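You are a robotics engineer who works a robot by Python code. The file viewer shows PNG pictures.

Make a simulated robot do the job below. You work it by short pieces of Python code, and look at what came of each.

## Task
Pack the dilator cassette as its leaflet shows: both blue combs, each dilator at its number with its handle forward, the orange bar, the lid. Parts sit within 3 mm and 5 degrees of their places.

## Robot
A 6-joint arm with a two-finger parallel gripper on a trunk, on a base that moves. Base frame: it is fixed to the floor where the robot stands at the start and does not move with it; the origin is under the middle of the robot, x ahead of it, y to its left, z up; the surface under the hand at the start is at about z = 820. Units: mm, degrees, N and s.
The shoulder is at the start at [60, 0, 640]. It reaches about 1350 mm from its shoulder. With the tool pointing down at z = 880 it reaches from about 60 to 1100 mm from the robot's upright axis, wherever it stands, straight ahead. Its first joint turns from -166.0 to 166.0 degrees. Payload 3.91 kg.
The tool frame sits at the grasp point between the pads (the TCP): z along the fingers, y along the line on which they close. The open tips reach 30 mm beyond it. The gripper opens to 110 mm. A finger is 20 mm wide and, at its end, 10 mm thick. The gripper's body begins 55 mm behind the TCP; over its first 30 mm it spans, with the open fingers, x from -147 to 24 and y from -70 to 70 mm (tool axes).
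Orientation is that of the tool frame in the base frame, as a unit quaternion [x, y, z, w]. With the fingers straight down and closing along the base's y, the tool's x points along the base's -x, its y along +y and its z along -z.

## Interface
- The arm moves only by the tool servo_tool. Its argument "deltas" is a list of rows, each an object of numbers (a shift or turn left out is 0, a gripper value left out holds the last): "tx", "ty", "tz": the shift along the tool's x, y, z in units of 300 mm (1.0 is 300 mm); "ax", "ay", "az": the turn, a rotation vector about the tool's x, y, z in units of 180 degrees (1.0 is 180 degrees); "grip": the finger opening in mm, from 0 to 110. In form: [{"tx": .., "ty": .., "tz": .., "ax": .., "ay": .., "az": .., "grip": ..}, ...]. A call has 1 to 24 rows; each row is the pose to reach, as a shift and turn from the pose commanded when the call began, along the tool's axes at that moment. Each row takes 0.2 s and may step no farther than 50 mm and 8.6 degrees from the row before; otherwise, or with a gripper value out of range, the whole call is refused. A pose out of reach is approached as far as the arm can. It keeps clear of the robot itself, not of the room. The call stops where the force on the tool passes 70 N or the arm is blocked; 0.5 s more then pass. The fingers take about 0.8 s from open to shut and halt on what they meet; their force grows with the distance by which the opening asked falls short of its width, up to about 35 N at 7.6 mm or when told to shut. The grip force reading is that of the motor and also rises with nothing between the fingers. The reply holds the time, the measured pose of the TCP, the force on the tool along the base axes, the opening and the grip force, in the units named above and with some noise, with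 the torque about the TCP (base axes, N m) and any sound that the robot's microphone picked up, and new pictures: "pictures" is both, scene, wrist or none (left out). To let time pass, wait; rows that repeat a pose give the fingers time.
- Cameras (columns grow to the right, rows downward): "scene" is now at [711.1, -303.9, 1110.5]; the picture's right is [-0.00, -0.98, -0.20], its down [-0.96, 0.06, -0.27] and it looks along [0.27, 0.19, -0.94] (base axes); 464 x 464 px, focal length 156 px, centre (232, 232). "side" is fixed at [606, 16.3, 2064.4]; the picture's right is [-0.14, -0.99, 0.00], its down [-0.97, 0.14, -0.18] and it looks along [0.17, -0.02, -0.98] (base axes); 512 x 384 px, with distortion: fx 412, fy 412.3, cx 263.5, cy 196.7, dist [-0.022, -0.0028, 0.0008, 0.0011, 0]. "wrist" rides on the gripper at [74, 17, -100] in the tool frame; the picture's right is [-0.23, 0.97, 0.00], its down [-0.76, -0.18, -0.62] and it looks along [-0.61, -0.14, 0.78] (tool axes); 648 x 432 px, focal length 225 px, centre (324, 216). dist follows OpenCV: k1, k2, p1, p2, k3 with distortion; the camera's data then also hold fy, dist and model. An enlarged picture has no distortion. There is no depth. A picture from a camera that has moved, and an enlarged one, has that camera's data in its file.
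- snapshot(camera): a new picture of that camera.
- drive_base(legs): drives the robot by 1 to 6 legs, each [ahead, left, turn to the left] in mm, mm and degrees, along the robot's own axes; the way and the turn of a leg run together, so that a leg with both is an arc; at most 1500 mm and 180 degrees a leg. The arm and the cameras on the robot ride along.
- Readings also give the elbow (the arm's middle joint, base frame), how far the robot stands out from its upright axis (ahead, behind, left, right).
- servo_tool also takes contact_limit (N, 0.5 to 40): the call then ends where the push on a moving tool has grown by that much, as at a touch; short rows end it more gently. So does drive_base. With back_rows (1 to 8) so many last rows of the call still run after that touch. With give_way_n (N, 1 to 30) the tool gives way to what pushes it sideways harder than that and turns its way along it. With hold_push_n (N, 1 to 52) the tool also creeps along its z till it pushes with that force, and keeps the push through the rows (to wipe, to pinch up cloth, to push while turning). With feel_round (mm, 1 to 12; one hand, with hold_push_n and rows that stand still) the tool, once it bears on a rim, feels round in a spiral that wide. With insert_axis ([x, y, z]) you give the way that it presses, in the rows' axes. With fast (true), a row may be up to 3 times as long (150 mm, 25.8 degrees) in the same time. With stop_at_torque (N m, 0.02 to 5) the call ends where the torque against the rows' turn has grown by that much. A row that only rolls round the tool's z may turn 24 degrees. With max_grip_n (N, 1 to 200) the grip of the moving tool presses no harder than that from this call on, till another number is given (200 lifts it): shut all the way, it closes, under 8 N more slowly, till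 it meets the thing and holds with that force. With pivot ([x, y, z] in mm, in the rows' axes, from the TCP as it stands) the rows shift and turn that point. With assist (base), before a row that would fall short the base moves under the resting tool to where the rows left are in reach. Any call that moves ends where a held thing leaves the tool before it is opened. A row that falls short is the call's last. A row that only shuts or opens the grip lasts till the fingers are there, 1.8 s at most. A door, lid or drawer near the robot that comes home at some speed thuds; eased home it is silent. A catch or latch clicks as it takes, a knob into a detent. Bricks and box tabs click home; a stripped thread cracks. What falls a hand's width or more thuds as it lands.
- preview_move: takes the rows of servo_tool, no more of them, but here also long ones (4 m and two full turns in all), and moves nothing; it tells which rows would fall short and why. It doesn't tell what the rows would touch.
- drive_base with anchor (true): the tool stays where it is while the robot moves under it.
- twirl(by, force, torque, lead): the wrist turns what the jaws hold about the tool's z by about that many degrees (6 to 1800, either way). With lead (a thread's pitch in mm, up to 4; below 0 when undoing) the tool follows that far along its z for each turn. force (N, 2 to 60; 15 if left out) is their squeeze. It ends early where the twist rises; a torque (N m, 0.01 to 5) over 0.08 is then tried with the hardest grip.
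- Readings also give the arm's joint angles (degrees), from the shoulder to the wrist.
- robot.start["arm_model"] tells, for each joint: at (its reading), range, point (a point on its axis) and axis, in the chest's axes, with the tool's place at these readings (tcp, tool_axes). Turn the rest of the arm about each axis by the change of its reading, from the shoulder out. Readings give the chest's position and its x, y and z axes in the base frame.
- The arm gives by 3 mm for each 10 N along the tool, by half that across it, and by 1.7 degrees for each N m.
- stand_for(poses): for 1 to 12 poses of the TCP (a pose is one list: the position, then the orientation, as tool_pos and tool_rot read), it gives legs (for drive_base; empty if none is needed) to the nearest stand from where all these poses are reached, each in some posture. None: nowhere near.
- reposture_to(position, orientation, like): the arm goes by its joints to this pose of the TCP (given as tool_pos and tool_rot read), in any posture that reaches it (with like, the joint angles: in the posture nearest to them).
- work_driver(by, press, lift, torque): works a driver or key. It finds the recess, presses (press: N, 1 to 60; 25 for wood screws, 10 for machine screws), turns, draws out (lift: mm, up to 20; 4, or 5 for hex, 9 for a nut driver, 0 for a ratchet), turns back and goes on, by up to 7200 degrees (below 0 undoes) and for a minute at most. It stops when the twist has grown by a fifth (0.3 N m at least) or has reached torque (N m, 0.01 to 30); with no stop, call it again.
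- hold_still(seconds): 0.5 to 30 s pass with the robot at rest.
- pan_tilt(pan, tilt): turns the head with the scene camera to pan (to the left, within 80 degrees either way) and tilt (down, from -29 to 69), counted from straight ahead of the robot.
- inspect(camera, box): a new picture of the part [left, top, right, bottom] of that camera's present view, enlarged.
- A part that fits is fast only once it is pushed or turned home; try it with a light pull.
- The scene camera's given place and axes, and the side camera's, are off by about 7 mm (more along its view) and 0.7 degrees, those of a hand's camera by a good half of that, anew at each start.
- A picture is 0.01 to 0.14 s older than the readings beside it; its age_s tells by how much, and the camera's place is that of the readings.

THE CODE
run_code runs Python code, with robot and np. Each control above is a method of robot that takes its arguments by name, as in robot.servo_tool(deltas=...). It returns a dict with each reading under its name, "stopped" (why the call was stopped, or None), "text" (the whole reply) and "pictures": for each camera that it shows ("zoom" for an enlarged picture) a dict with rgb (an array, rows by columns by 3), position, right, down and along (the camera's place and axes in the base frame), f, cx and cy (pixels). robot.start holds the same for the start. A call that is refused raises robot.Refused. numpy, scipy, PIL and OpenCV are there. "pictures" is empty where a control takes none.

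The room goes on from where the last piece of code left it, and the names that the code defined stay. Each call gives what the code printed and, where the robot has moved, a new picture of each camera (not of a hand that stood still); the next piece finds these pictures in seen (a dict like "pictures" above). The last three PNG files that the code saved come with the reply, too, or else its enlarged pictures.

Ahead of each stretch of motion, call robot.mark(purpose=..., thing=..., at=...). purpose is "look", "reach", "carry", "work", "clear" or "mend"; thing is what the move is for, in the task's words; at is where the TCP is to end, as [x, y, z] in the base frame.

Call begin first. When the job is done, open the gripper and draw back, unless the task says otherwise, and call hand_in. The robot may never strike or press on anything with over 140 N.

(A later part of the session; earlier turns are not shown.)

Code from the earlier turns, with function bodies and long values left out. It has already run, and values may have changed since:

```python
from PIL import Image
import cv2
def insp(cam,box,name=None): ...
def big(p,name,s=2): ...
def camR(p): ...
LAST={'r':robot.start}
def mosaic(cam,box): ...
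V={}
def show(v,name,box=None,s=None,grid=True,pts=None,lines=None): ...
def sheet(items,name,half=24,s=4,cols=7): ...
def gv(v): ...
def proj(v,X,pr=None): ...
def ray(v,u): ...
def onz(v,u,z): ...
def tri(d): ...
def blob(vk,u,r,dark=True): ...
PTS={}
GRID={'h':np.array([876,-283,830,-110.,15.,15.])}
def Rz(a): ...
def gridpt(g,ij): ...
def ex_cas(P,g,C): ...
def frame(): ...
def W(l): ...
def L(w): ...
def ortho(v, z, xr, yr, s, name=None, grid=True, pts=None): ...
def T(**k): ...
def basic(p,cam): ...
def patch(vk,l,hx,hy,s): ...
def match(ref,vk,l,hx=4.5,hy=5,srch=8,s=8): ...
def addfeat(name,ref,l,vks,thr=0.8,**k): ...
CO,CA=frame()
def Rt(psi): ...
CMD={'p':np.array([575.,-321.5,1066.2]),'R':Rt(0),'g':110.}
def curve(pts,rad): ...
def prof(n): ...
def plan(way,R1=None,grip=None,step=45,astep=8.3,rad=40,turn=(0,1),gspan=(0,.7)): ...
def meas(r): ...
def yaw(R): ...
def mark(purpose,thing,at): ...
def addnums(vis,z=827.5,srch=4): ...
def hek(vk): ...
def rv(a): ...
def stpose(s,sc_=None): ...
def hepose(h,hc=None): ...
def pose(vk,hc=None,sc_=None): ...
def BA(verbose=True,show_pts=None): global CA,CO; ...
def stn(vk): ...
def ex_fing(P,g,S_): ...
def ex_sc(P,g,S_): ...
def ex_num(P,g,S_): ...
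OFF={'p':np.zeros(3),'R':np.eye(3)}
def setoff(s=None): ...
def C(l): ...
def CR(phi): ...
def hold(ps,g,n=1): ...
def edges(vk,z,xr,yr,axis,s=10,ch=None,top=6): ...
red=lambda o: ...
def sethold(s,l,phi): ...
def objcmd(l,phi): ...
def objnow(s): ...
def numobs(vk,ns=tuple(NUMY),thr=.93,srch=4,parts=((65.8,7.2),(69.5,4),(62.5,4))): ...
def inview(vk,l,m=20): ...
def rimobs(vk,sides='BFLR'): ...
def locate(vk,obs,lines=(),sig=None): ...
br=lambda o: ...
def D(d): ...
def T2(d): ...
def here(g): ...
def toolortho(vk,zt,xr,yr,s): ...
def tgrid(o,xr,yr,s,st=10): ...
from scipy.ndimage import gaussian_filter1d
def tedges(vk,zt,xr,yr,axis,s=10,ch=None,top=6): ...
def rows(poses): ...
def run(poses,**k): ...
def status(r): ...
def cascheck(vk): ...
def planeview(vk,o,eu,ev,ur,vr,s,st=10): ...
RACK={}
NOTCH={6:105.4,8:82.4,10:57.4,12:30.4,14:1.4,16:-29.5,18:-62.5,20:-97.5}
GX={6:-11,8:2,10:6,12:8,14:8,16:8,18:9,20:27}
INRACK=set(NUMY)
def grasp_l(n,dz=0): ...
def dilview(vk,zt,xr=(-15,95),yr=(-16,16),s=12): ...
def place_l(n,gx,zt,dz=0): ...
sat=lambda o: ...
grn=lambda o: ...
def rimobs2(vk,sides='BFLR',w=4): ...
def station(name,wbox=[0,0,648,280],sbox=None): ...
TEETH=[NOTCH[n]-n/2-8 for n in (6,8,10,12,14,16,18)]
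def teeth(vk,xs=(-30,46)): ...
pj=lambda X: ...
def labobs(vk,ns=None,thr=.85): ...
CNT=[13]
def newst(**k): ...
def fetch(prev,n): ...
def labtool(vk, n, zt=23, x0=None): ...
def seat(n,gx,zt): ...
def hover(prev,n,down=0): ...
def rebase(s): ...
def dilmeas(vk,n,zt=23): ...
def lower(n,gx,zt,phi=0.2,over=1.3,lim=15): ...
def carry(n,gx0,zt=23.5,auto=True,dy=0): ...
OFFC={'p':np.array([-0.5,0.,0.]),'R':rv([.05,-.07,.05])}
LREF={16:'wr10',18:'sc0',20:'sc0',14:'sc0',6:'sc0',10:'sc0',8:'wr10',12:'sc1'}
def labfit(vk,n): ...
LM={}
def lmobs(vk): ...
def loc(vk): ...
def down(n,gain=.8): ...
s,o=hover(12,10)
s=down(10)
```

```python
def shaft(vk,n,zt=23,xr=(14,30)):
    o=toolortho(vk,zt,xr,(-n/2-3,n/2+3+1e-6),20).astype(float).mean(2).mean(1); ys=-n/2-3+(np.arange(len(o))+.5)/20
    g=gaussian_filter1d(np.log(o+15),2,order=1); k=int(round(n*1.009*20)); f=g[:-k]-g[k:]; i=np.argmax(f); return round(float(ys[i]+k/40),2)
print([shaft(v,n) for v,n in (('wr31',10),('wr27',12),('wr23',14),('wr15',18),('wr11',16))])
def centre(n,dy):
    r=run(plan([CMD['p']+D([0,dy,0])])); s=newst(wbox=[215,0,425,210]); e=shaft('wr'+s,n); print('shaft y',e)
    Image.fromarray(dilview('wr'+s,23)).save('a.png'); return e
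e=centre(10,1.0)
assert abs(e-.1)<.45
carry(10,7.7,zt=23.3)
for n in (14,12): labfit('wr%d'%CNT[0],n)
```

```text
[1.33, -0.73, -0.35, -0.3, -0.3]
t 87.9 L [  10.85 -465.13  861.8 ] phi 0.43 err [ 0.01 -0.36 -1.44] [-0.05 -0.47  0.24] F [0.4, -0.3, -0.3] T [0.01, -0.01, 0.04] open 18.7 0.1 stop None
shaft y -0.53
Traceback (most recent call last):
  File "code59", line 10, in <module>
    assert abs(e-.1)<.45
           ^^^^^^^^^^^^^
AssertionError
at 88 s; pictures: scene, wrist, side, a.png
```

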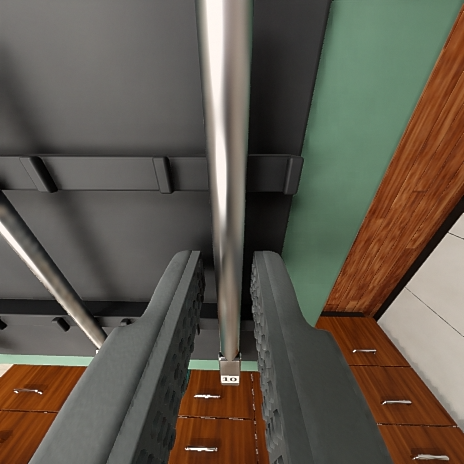

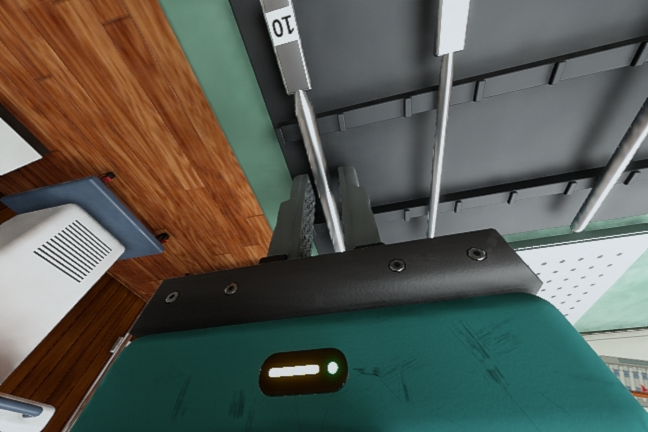

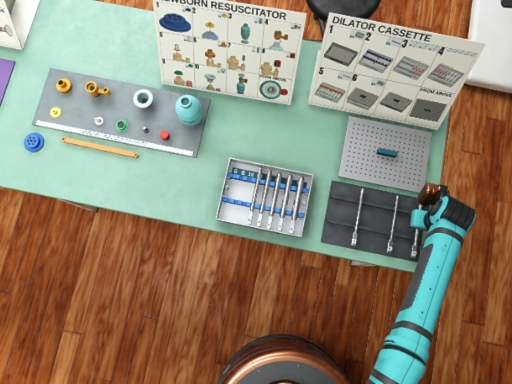

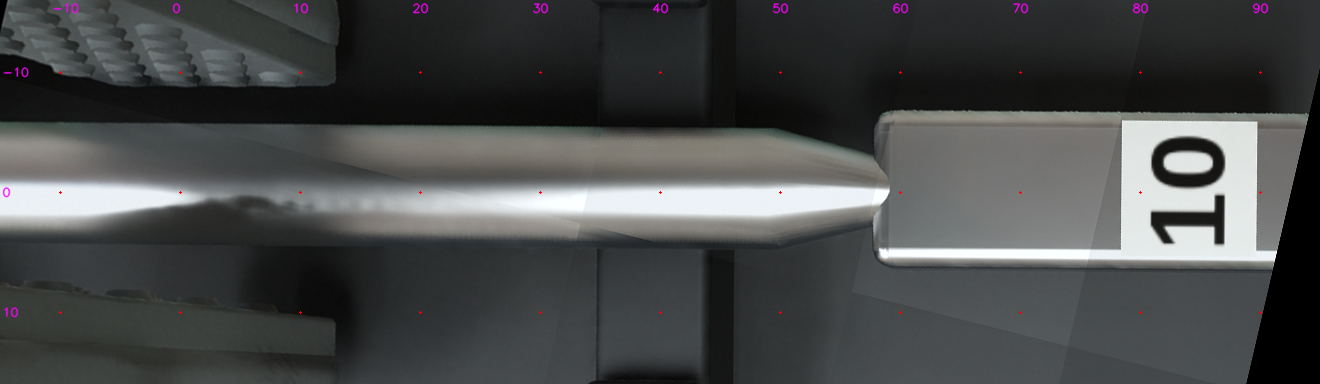

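```python
def hz(): return robot.inspect(camera='scene',box=[200,345,260,405])['pictures']['zoom']['rgb']
z0=hz(); r=run(here(0)); z1=hz()
Image.fromarray(np.hstack([z0,z1])).resize((1392,696),Image.LANCZOS).save('a.png')
```

```text
t 88.5 L [  10.84 -464.81  861.6 ] phi 0.32 err [ 0.11 -0.06 -1.64] [-0.03 -0.35  0.13] F [-0.4, -0.1, 0.6] T [0.01, -0.05, 0.01] open 9.2 34.7 stop None
    ['mean force: [-0.15, -0.38, 1.08]']
at 89 s; pictures: scene, wrist, side, a.png
```

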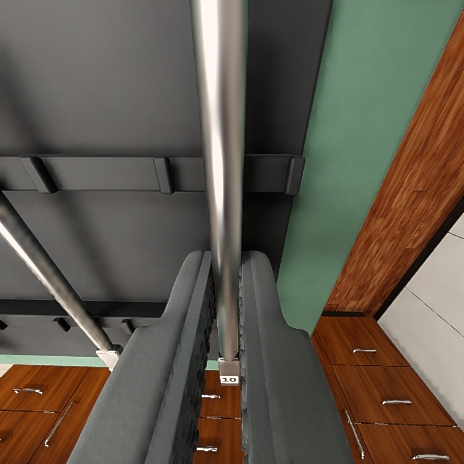

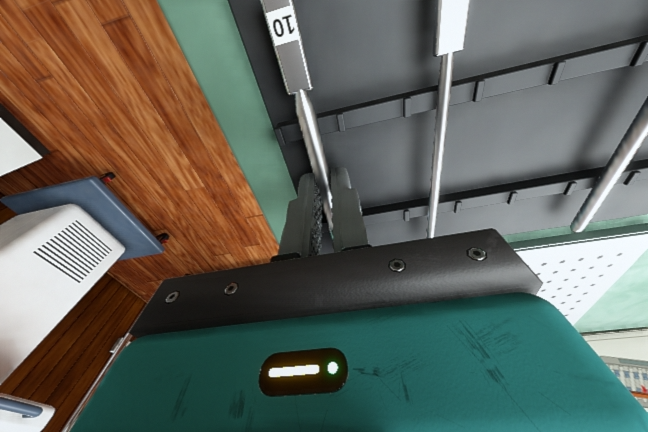

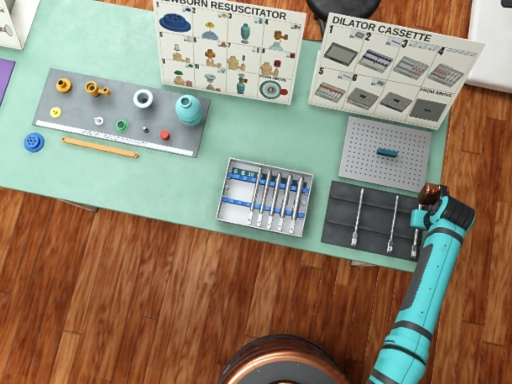

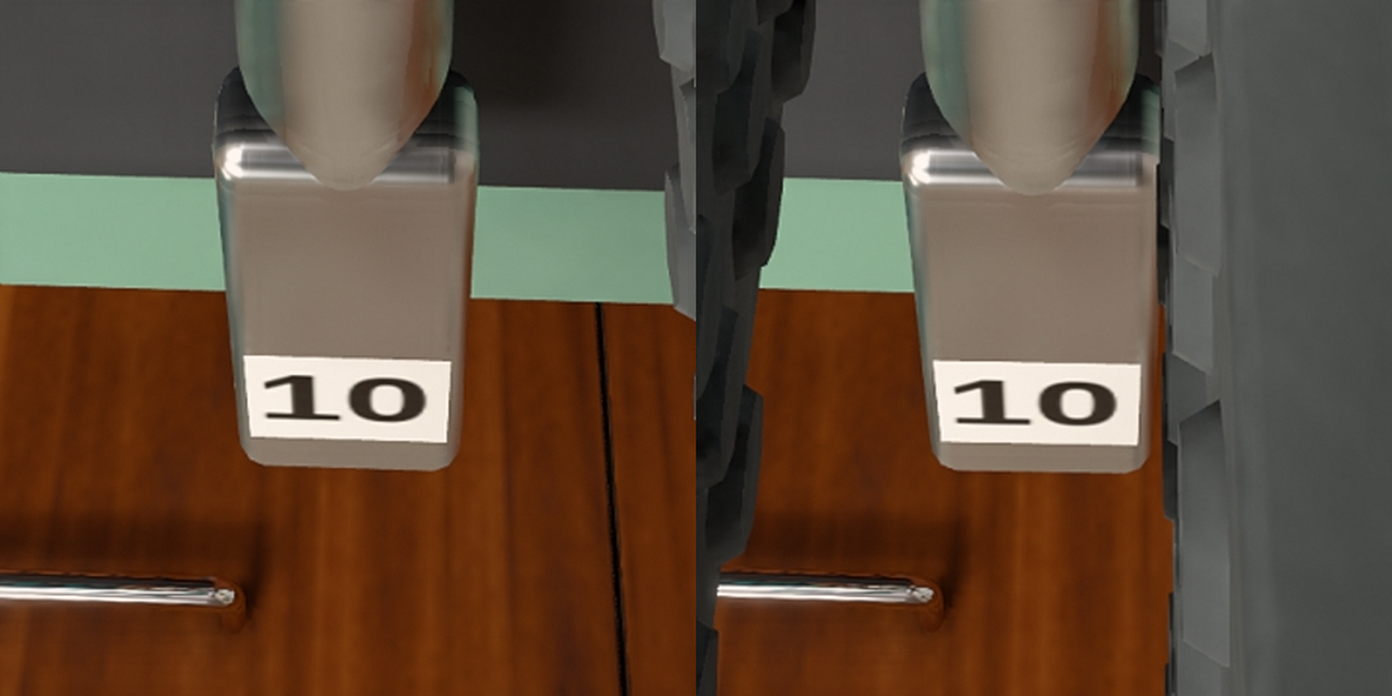

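```python
def carry(n,gx0,zt=23.5,auto=True):
    assert abs(LAST['r']['opening']-n+.9)<1
    INRACK.discard(n); OFF.update(OFFC)
    mark('carry','dilator %d'%n,W(place_l(n,gx0,zt)))
    g=C(place_l(n,gx0,zt,16 if n>6 else 26))
    r=run(plan([[*CMD['p'][:2],920],[*g[:2],920],g],CR(.2),step=42,rad=26,turn=(.15,.9))); assert not r['stopped']
    s=newst(wbox=[0,0,648,276]); loc('wr'+s); setoff(s); OFFC.update(OFF); dilmeas('wr'+s,n,zt)
    Image.fromarray(dilview('wr'+s,zt)).save('a.png')
    _=ortho('wr'+s,849,(-45,60),(-135,135),5.2,'b.png',pts=[(x+a,t+.35+b) for t in TEETH for x in (-29.8,46) for a in (-6,6) for b in (-6.15,6.15)])
    gx,m=labtool('wr'+s,n,zt)
    if not auto: return s
    if m<.75: gx=gx0
    assert abs(gx-gx0)<1.5 and np.abs(L(stpose(s)[0])[:2]-[gx,NOTCH[n]]).max()<3.5
    lower(n,gx,zt); seat(n,gx,zt)
carry(10,7.7,zt=23.3)
for n in (14,12): labfit('wr%d'%CNT[0],n)
```

```text
t 93.0 L [  7.72  58.17 883.9 ] phi 0.43 err [-1.94  0.95 -0.15] [-0.17 -0.21  0.34] F [0.1, 0.1, -0.6] T [0.02, -0.02, -0.03] open 9.1 34.7 stop None
wr33 corr [-0.41  0.94 -0.89 -0.07 -0.05  0.23] ['L16', 'L18', 'L20'] FFFFLLLLLLLLLLLLLL res 0.83
wr33 corr [-0.42  0.95 -0.91 -0.07 -0.04  0.24] ['L16', 'L18', 'L20'] FFFFFLLLLLLLLLLLLLL res 0.9
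true L [  6.99  58.72 883.69] phi 0.55 off [-2.44  1.7  -0.36] [-0.17 -0.15  0.46]
 handle y [(-6.24, -9.1), (-4.96, 10.0), (5.09, 23.2), (5.8, -28.5), (6.64, 17.8)]
 label x [(57.91, -9.1), (81.2, -11.2), (82.4, 11.6), (86.05, -26.7), (86.88, 29.8)]
 label match 0.90 centre at tool x 7.82, label y -1.12
t 94.3 L [  8.55  57.94 868.5 ] phi -0.04 err [-1.69  1.63  0.14] [-0.3  -0.24  0.22] F [-0.3, -0.2, 0.7] T [0.0, -0.02, 0.01] open 9.1 34.5 stop None
wr34 corr [-0.62 -0.12  0.02 -0.12  0.    0.  ] ['L16', 'L18'] FFLLLLLLLLLLL res 0.73
wr34 corr [-0.62 -0.12  0.02 -0.12  0.    0.  ] ['L16', 'L18'] FFLLLLLLLLLLL res 0.73
seat error [-0.17 -0.23 -1.03] phi 0.08
wr34 14 cc 0.990 dx,dy [ 0.19 -0.12] sx 1.020 sy 1.003 tan -0.57 roll 1.6
wr34 12 cc 0.988 dx,dy [0.58 0.31] sx 1.002 sy 1.003 tan -0.35 roll -0.3
at 94 s; pictures: scene, wrist, side, a.png, b.png, c.png
```

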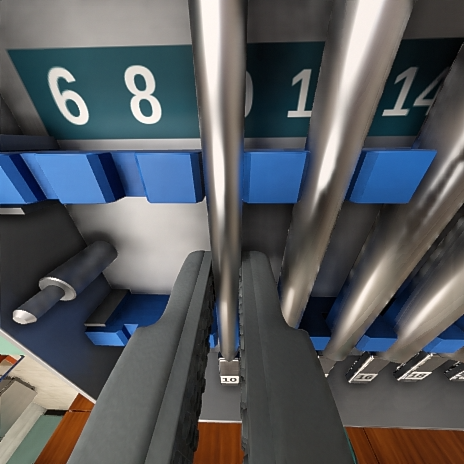

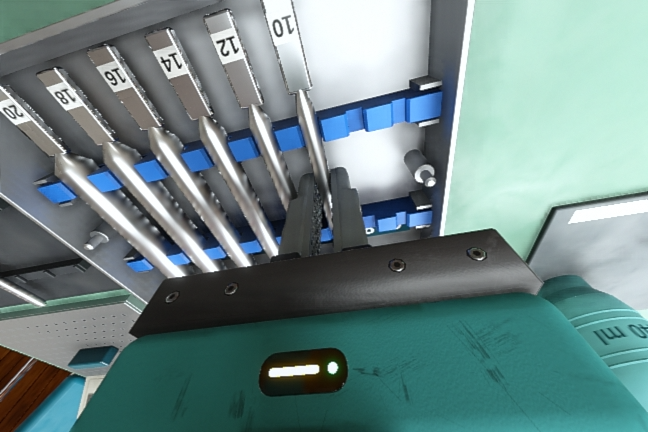

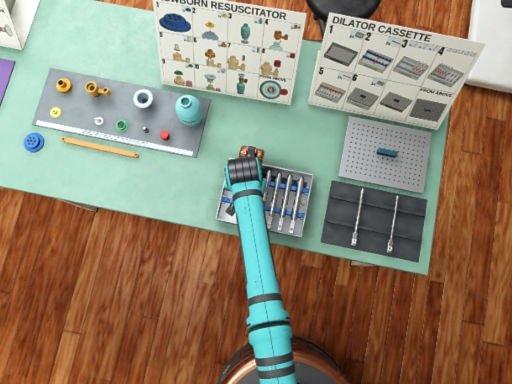

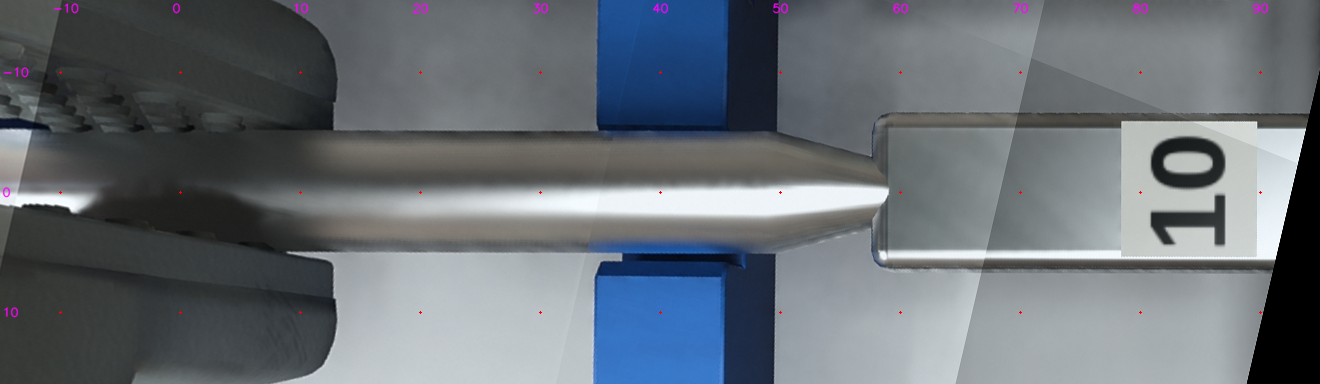

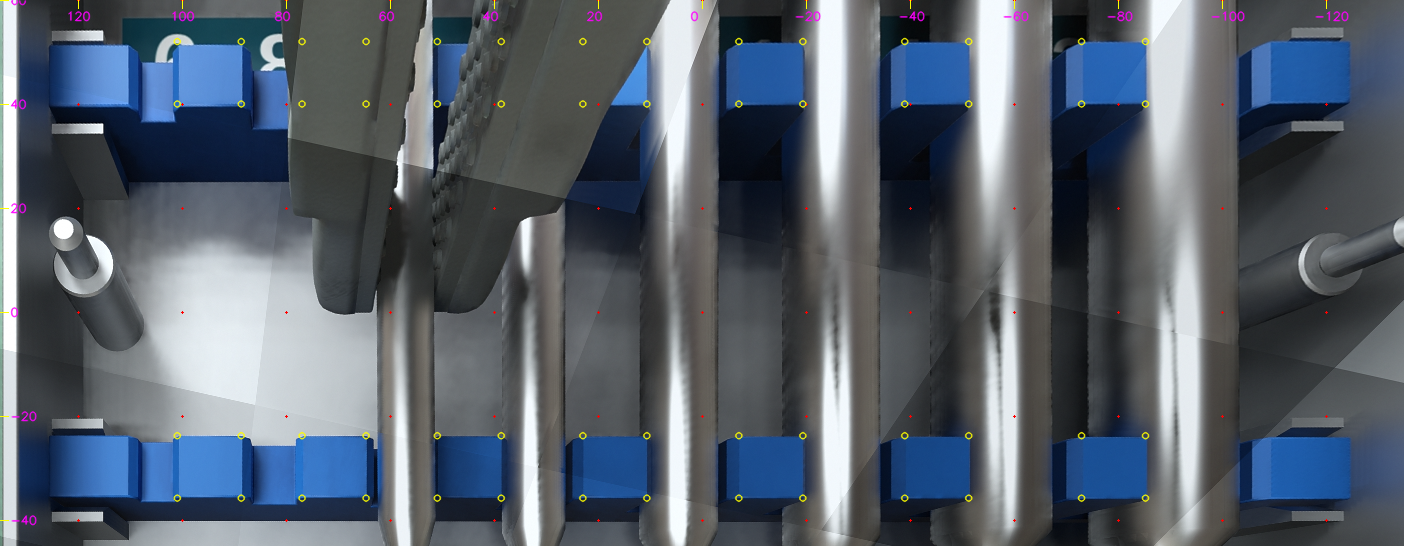

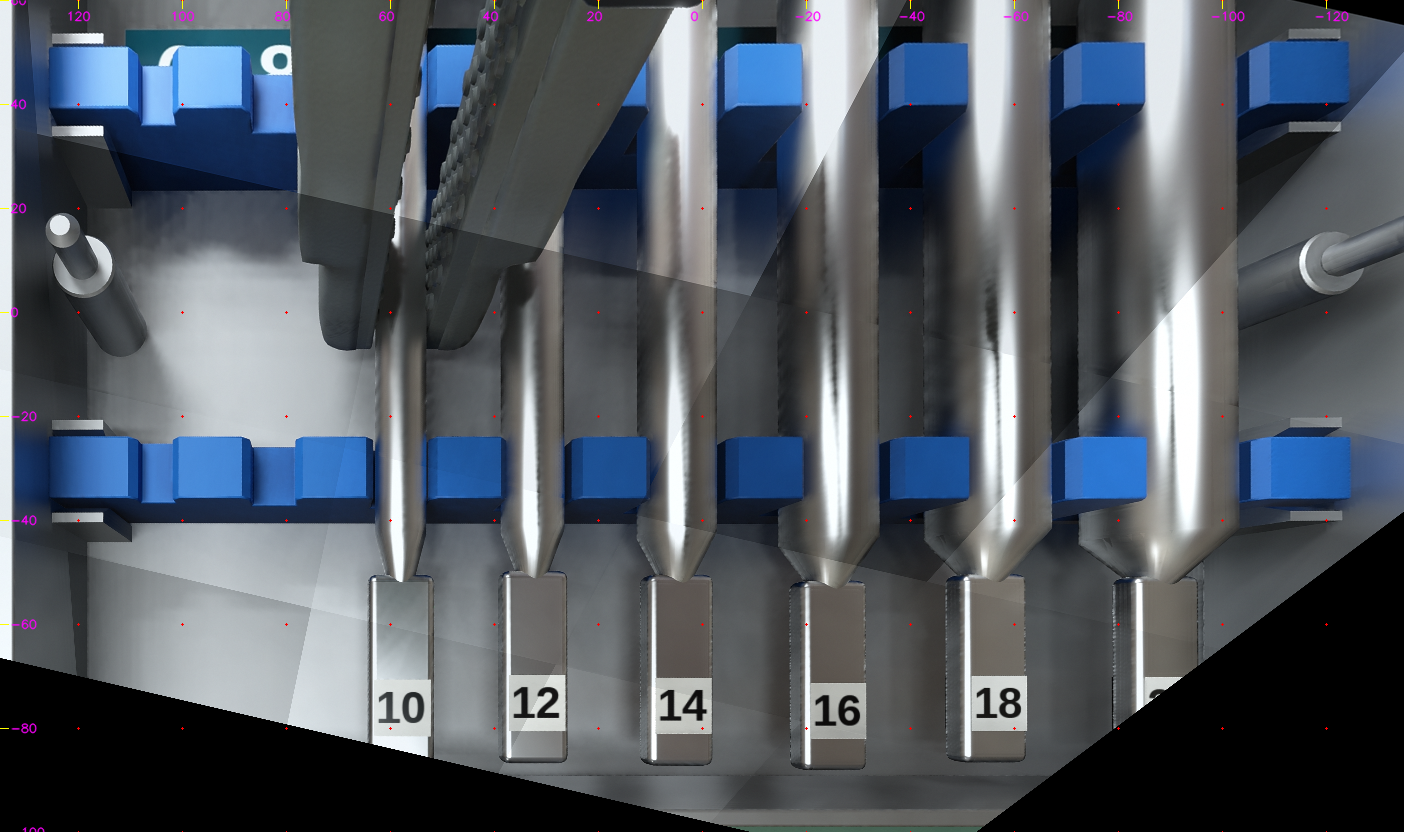

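```python
for n in (8,6): RACK[n]['y']+=.15; RACK[n]['z']+=.5
OFFR={'p':np.array([-1.7,.3,-1.]),'R':rv([.05,-.2,.03])}
s,o=hover(10,8); assert len(o)>0
s=down(8,.9); gx,m=labtool('wr'+s,8,22.5); e=shaft('wr'+s,8); print('shaft',e); assert abs(e)<1.3 and m>.8
z0=hz(); r=run(here(0)); z1=hz()
carry(8,gx,zt=22.7)
Image.fromarray(np.hstack([z0,z1,hz()])).save('b.png')
for n in (12,10): labfit('wr%d'%CNT[0],n)
```

```text
t 94.9 L [  8.96  57.66 868.  ] phi -0.04 err [-1.39  1.23 -0.36] [ 0.38 -0.36  0.21] F [0.1, 1.7, 0.8] T [0.01, -0.07, 0.0] open 13.9 0.1 stop None
    ['mean force: [-0.08, 0.29, 0.3]']
t 98.3 L [   4.47 -287.21  891.8 ] phi -0.02 err [-1.82 -0.84 -0.7 ] [ 0.12 -0.45 -0.09] F [-0.6, -0.9, 0.1] T [-0.02, 0.01, 0.01] open 16.7 0.0 stop None
wr35 corr [-1.02 -0.12 -0.09  0.    0.   -0.04] [6, 8]  res 0.11
true L [   3.41 -287.11  891.56] phi -0.00 off [-2.78 -0.39 -0.94] [ 0.09 -0.32 -0.07]
t 99.2 L [   4.46 -285.09  861.8 ] phi 0.32 err [-2.17  0.57 -0.64] [ 0.22 -0.22  0.09] F [-0.8, 0.0, -0.2] T [0.01, -0.01, 0.0] open 16.7 0.0 stop None
 handle y [(-5.49, 24.0), (-4.62, -7.1), (5.66, 20.6), (6.54, -23.6), (7.47, 4.4)]
 label x [(52.1, 10.3), (57.36, -8.1), (72.15, 19.7), (78.1, -6.9), (83.17, -21.4)]
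 label match 0.98 centre at tool x 1.77, label y 0.72
shaft 0.3
t 99.7 L [   4.57 -284.52  862.  ] phi 0.32 err [-1.87  1.07 -0.44] [ 0.33 -0.24  0.09] F [0.2, 0.9, 0.6] T [0.01, -0.01, -0.02] open 6.9 35.1 stop None
    ['mean force: [-0.19, 0.45, 0.39]']
t 103.2 L [  2.8   83.38 888.4 ] phi -0.04 err [-1.25  1.95  2.34] [-0.17 -0.15  0.22] F [-0.3, -0.4, 0.3] T [0.0, 0.03, 0.01] open 7.0 34.9 stop None
wr37 corr [ 0.01 -0.16  1.25 -0.02  0.07  0.  ] ['L16', 'L18', 'L20'] FFFFFFFLLLLLLLLLLLLLLLR res 1.03
wr37 corr [ 0.04 -0.14  1.13 -0.01  0.15  0.01] ['L16', 'L18', 'L20'] FFFFFFFLLLLLLLLLLLLLLLRR res 1.05
true L [  2.37  82.95 888.18] phi 0.09 off [-1.8   1.69  2.12] [-0.18 -0.    0.35]
 handle y [(-6.04, -8.5), (-5.19, -4.5), (-4.74, 11.4), (5.19, 22.6), (5.87, -27.2), (6.85, 17.5)]
 label x [(47.26, 13.5), (51.94, -12.7), (67.67, -9.6), (72.05, 9.5), (83.01, 5.9)]
 label match 0.99 centre at tool x 1.52, label y -0.03
t 104.5 L [  3.02  81.87 870.  ] phi -0.04 err [-0.68  0.35  3.72] [-0.1  -0.25  0.11] F [5.1, -0.2, 7.0] T [0.08, 0.04, -0.03] open 7.0 35.3 stop None
wr38 corr [ 0.17 -0.32  0.26 -0.07 -0.    0.02] ['L16', 'L18'] FFFFLLLLLLLLLLLLL res 1.01
wr38 corr [ 0.17 -0.32  0.26 -0.07 -0.    0.02] ['L16', 'L18'] FFFFLLLLLLLLLLLLL res 0.99
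seat error [ 1.02 -0.68 -0.24] phi 0.10
wr38 12 cc 0.987 dx,dy [ 0.69 -0.73] sx 1.000 sy 1.002 tan -0.53 roll -0.2
wr38 10 cc 0.967 dx,dy [-0.06 -1.36] sx 1.008 sy 0.998 tan -0.33 roll 1.7
at 105 s; pictures: scene, wrist, side, a.png, c.png, b.png
```

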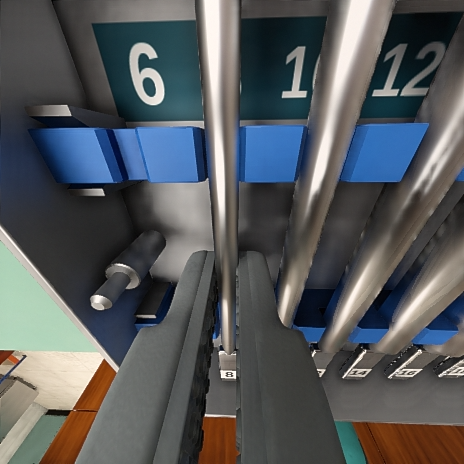

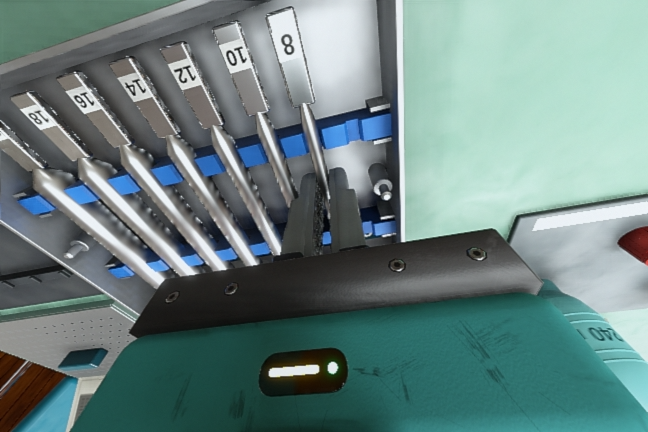

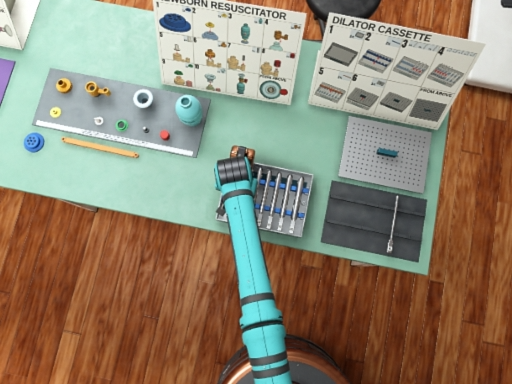

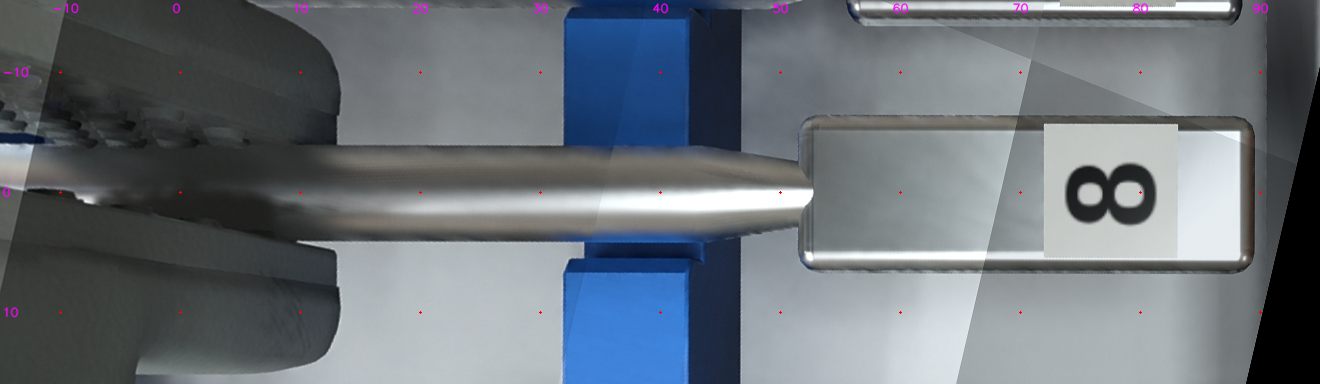

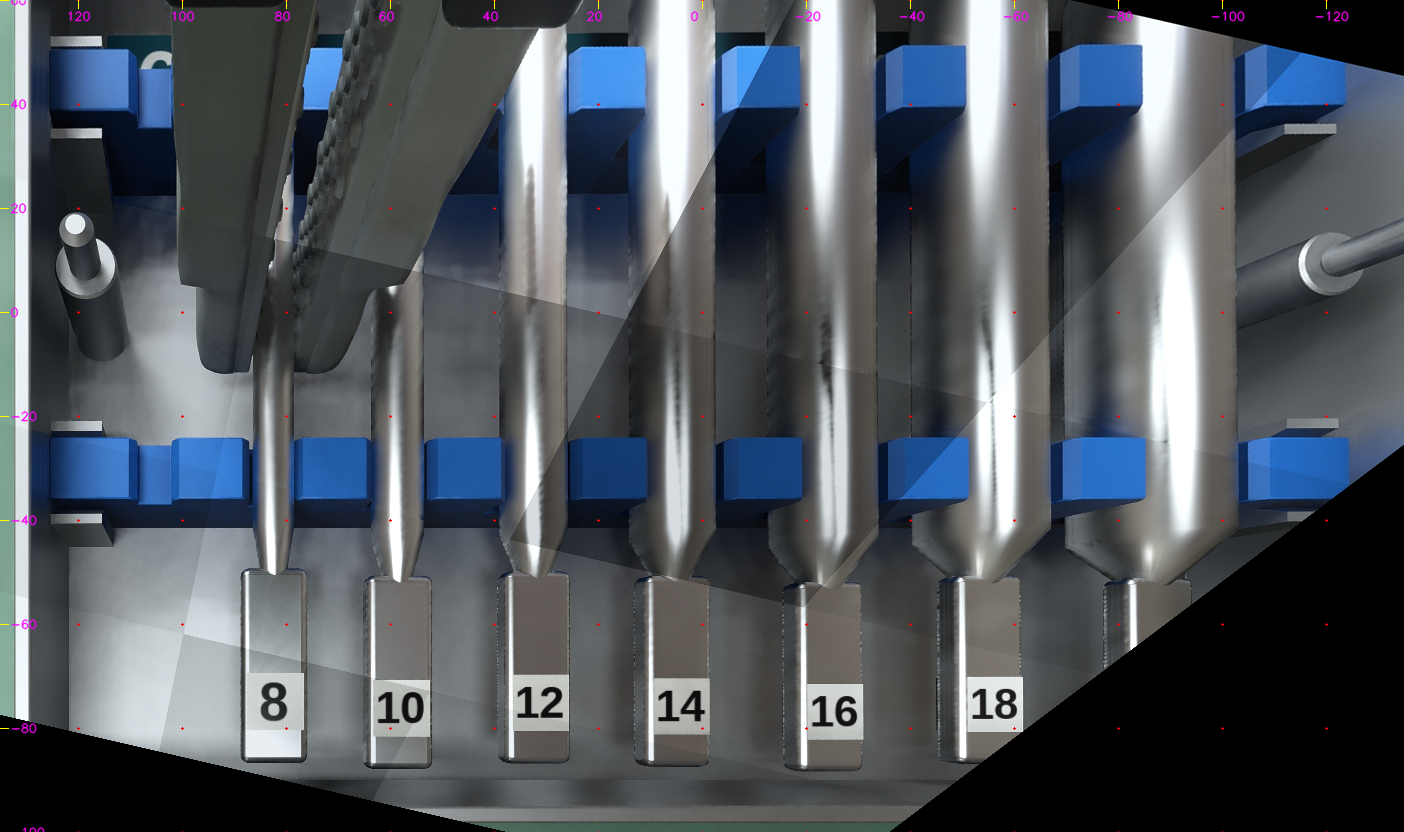

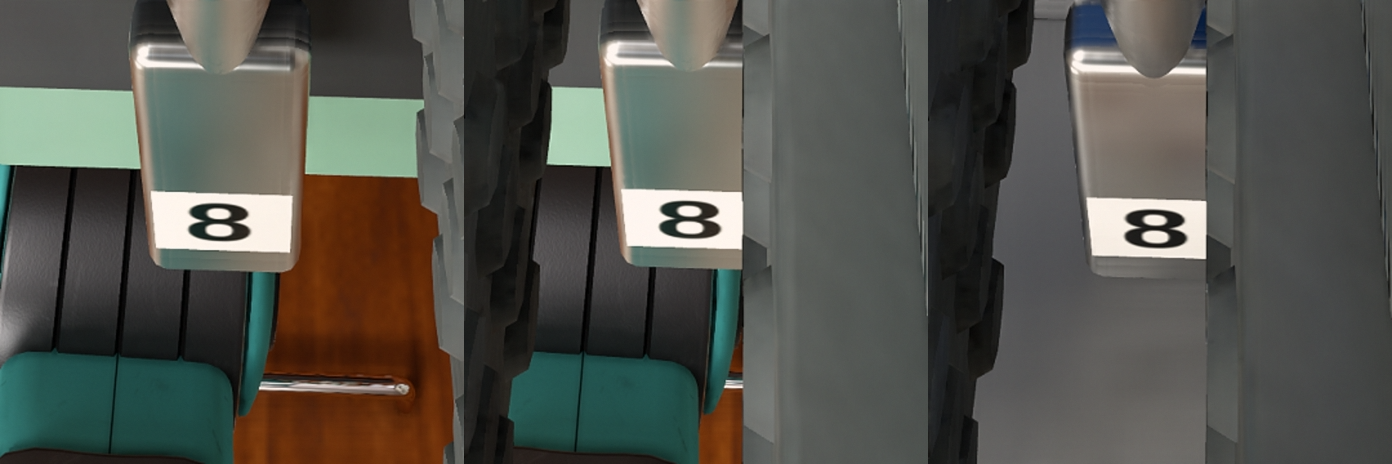

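```python
def holeobs(vk,tol=14,r=20,g=None):
    o=[]
    for i in range(16):
        for j in range(11):
            X=gridpt(GRID['h'] if g is None else g,[i,j])
            if inview(vk,L(X),r+2):
                b=blob(vk,proj(vk,X),r)
                if b is not None and np.linalg.norm(b-proj(vk,X))<tol: o.append((X,b,'h'))
    return o
GX[6]=69
s,o=hover(8,6)
station(s,wbox=[100,0,620,276]); o=holeobs('wr'+s,tol=18,r=24); locate('wr'+s,o); o=holeobs('wr'+s); locate('wr'+s,o); setoff(s)
zt=stpose(s)[0][2]-837.7; print(shaft('wr'+s,6,zt,(10,22)),shaft('wr'+s,6,zt,(60,80)))
```

```text
t 106.3 L [  2.6   83.95 870.4 ] phi -0.04 err [-0.38  2.45  4.12] [-0.22 -0.23  0.11] F [0.0, 0.1, -0.5] T [0.01, -0.01, -0.03] open 11.7 0.1 stop None
    ['mean force: [0.18, 0.12, 0.41]']
t 110.3 L [  72.15 -391.8   891.3 ] phi 0.43 err [-1.12  1.46 -0.14] [ 0.18 -0.45  0.25] F [-0.6, -0.1, 0.5] T [-0.02, -0.01, 0.0] open 14.6 0.1 stop None
wr39 corr [0. 0. 0. 0. 0. 0.] []  res None
true L [  71.67 -392.95  890.9 ] phi 0.26 off [-1.95  0.53 -0.54] [ 0.13 -0.38  0.09]
wr39 corr [ 0.34  1.75 -0.27  0.01 -0.    0.01] ['h']  res 0.08
wr39 corr [-0.28  2.    0.28 -0.02 -0.02  0.08] ['h', 'h', 'h', 'h', 'h', 'h', 'h', 'h', 'h', 'h', 'h', 'h']  res 0.29
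true L [  70.98 -390.58  891.38] phi 0.42 off [-1.81  3.   -0.06] [ 0.14 -0.44  0.25]
0.35 -2.3
at 110 s; pictures: scene, wrist, side, 1137_zoom.png, 1138_zoom.png, 1139_zoom.png
```

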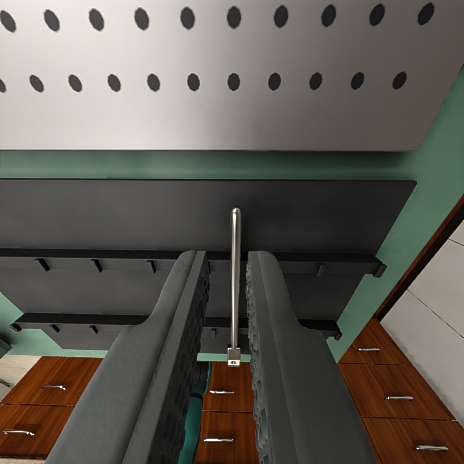

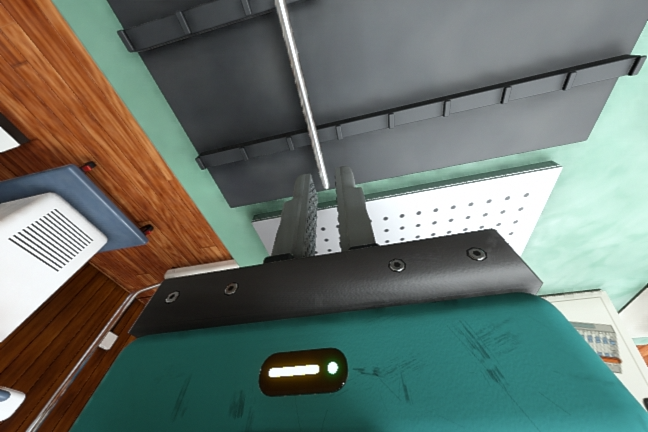

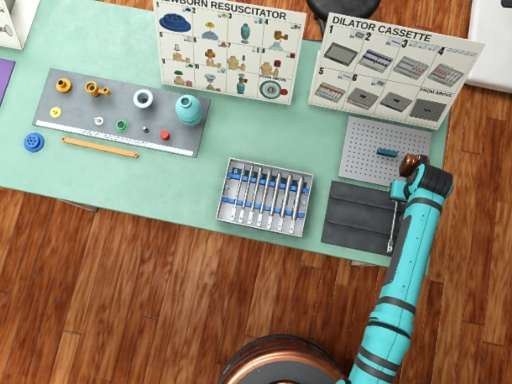

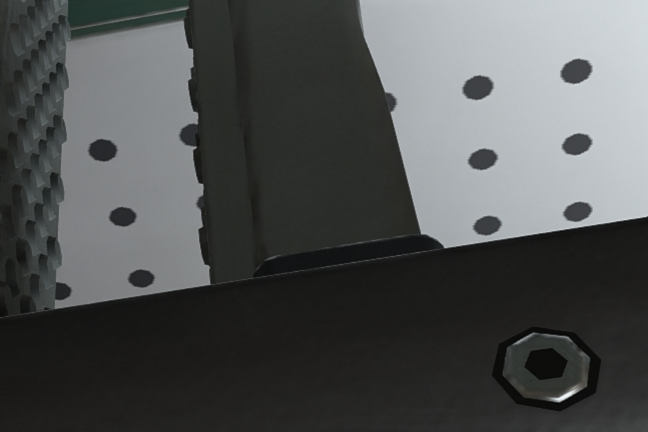

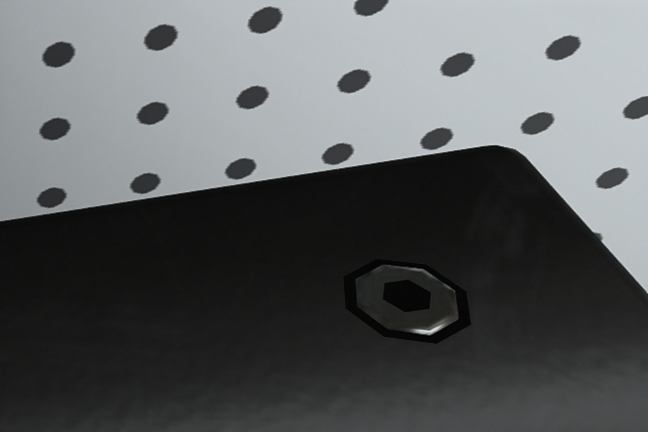

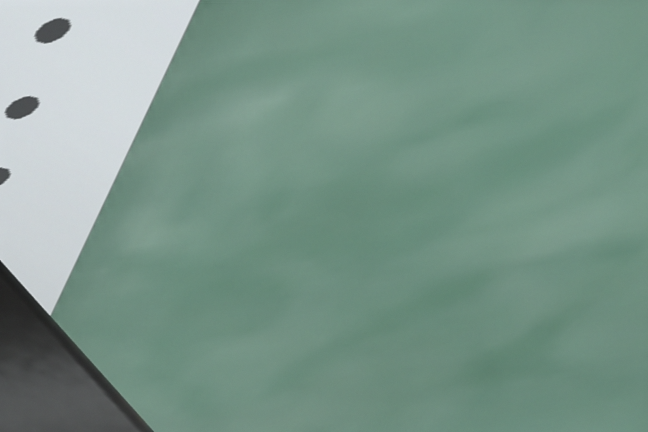

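```python
_=ortho('wr39',837.7,(-20,100),(-410,-378),8,'b.png')
e=edges('wr39',837.7,(60,80),(-400,-388),'y',top=6); print(e)
r=run(plan([C(grasp_l(6))],CR(.15),step=18))
s=newst(wbox=[215,0,425,276]); print(shaft('wr'+s,6,23,(2,14)),shaft('wr'+s,6,23,(60,80)))
Image.fromarray(dilview('wr'+s,23,(-30,85))).save('a.png')
```

```text
[(-391.41, 11.1), (-392.07, 19.4), (-393.71, -20.0), (-396.44, -9.9)]
t 111.2 L [  74.05 -393.56  861.  ] phi -0.04 err [1.06 2.55 0.44] [ 0.26 -0.46  0.06] F [0.1, -0.2, 0.0] T [-0.01, -0.02, -0.02] open 14.6 0.1 stop None
0.2 0.5
at 111 s; pictures: scene, wrist, side, b.png, a.png
```

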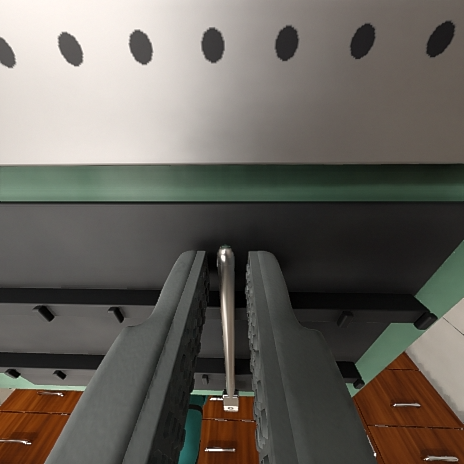

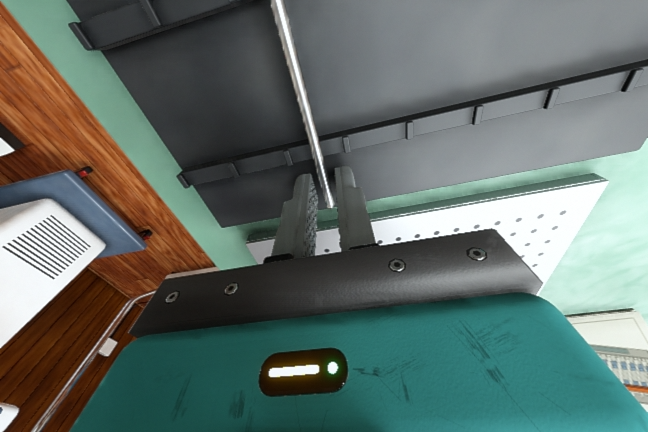

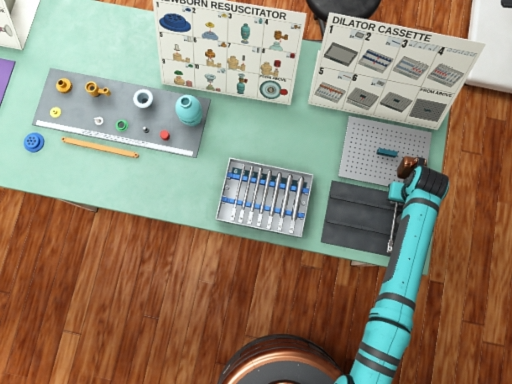

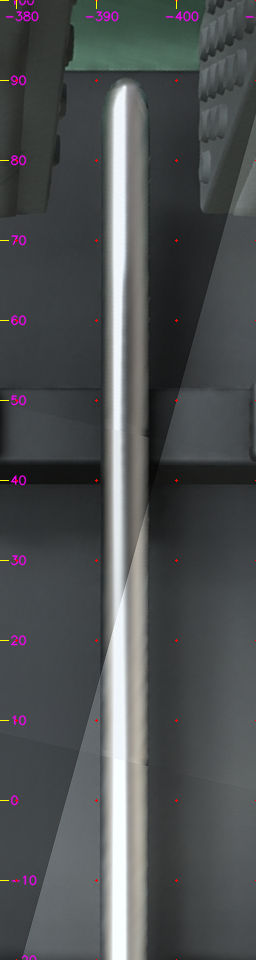

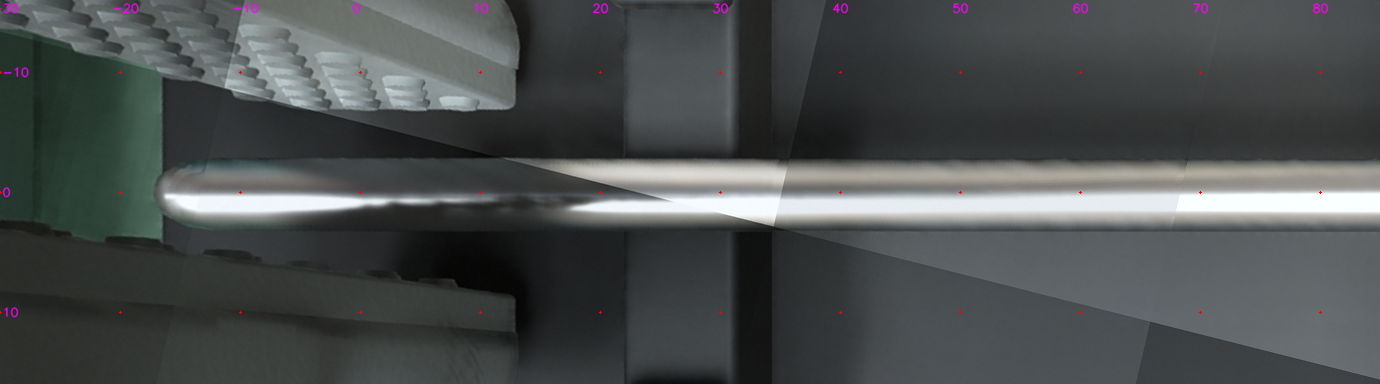

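```python
def hz(): return robot.inspect(camera='scene',box=[205,380,255,430])['pictures']['zoom']['rgb']
z0=hz(); r=run(here(0)); assert abs(r['opening']-5.1)<1
n=6; OFF.update(OFFC); OFF['p']=np.array([-1.5,1.3,.8])
mark('carry','dilator 6',W(place_l(6,70.8,23)))
g=C(place_l(6,70.8,23,20))
r=run(plan([[*CMD['p'][:2],920],[*g[:2],920],g],CR(.2),step=42,rad=24,turn=(.15,.9))); assert not r['stopped']
s=newst(wbox=[0,0,648,276]); loc('wr'+s); setoff(s)
Image.fromarray(dilview('wr'+s,23,(-20,95))).save('a.png')
_=ortho('wr'+s,849,(-45,110),(-135,135),5.2,'b.png',pts=[(x+a,t+.35+b) for t in TEETH for x in (-29.8,46) for a in (-6,6) for b in (-6.15,6.15)])
V['sd41']=mosaic('side',[210,150,296,240])
o=ortho('sd41',870.6,(-100,16),(80,130),4)
Image.fromarray(np.hstack([z0,hz(),o])).save('c.png')
print(edges('sd41',870.6,(-68,-55),(95,117),'y',top=4),edges('sd41',870.6,(-95,-80),(102,110),'x',top=4))
```

```text
t 111.7 L [  74.24 -393.81  861.2 ] phi -0.04 err [1.16 2.25 0.64] [-0.18 -0.26  0.06] F [0.3, 0.3, -0.4] T [0.01, -0.01, 0.02] open 4.6 35.0 stop None
    ['mean force: [-0.09, 0.06, -0.24]']
t 116.1 L [ 73.   104.16 891.8 ] phi -0.15 err [ 0.04 -0.94  1.6 ] [ 0.05 -0.04 -0.01] F [-0.8, -0.2, -1.1] T [-0.01, -0.01, 0.01] open 4.6 34.7 stop None
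wr41 corr [ 0.49 -0.65 -0.08  0.05 -0.02  0.01] [] BBBBBBBBBBBBBLLLLLLLLLLRR res 0.36
wr41 corr [ 0.49 -0.65 -0.09  0.05 -0.03  0.01] [] BBBBBBBBBBBBBLLLLLLLLLLRR res 0.34
true L [ 72.58 104.51 891.31] phi 0.03 off [-0.24 -0.46  1.11] [-0.01 -0.05  0.18]
[(111.57, -8.5), (110.59, 17.5), (99.89, -12.0)] [(-86.21, -20.5), (-87.14, 16.1), (-92.38, -3.4), (-93.48, 17.6)]
at 116 s; pictures: scene, wrist, side, a.png, b.png, c.png
```

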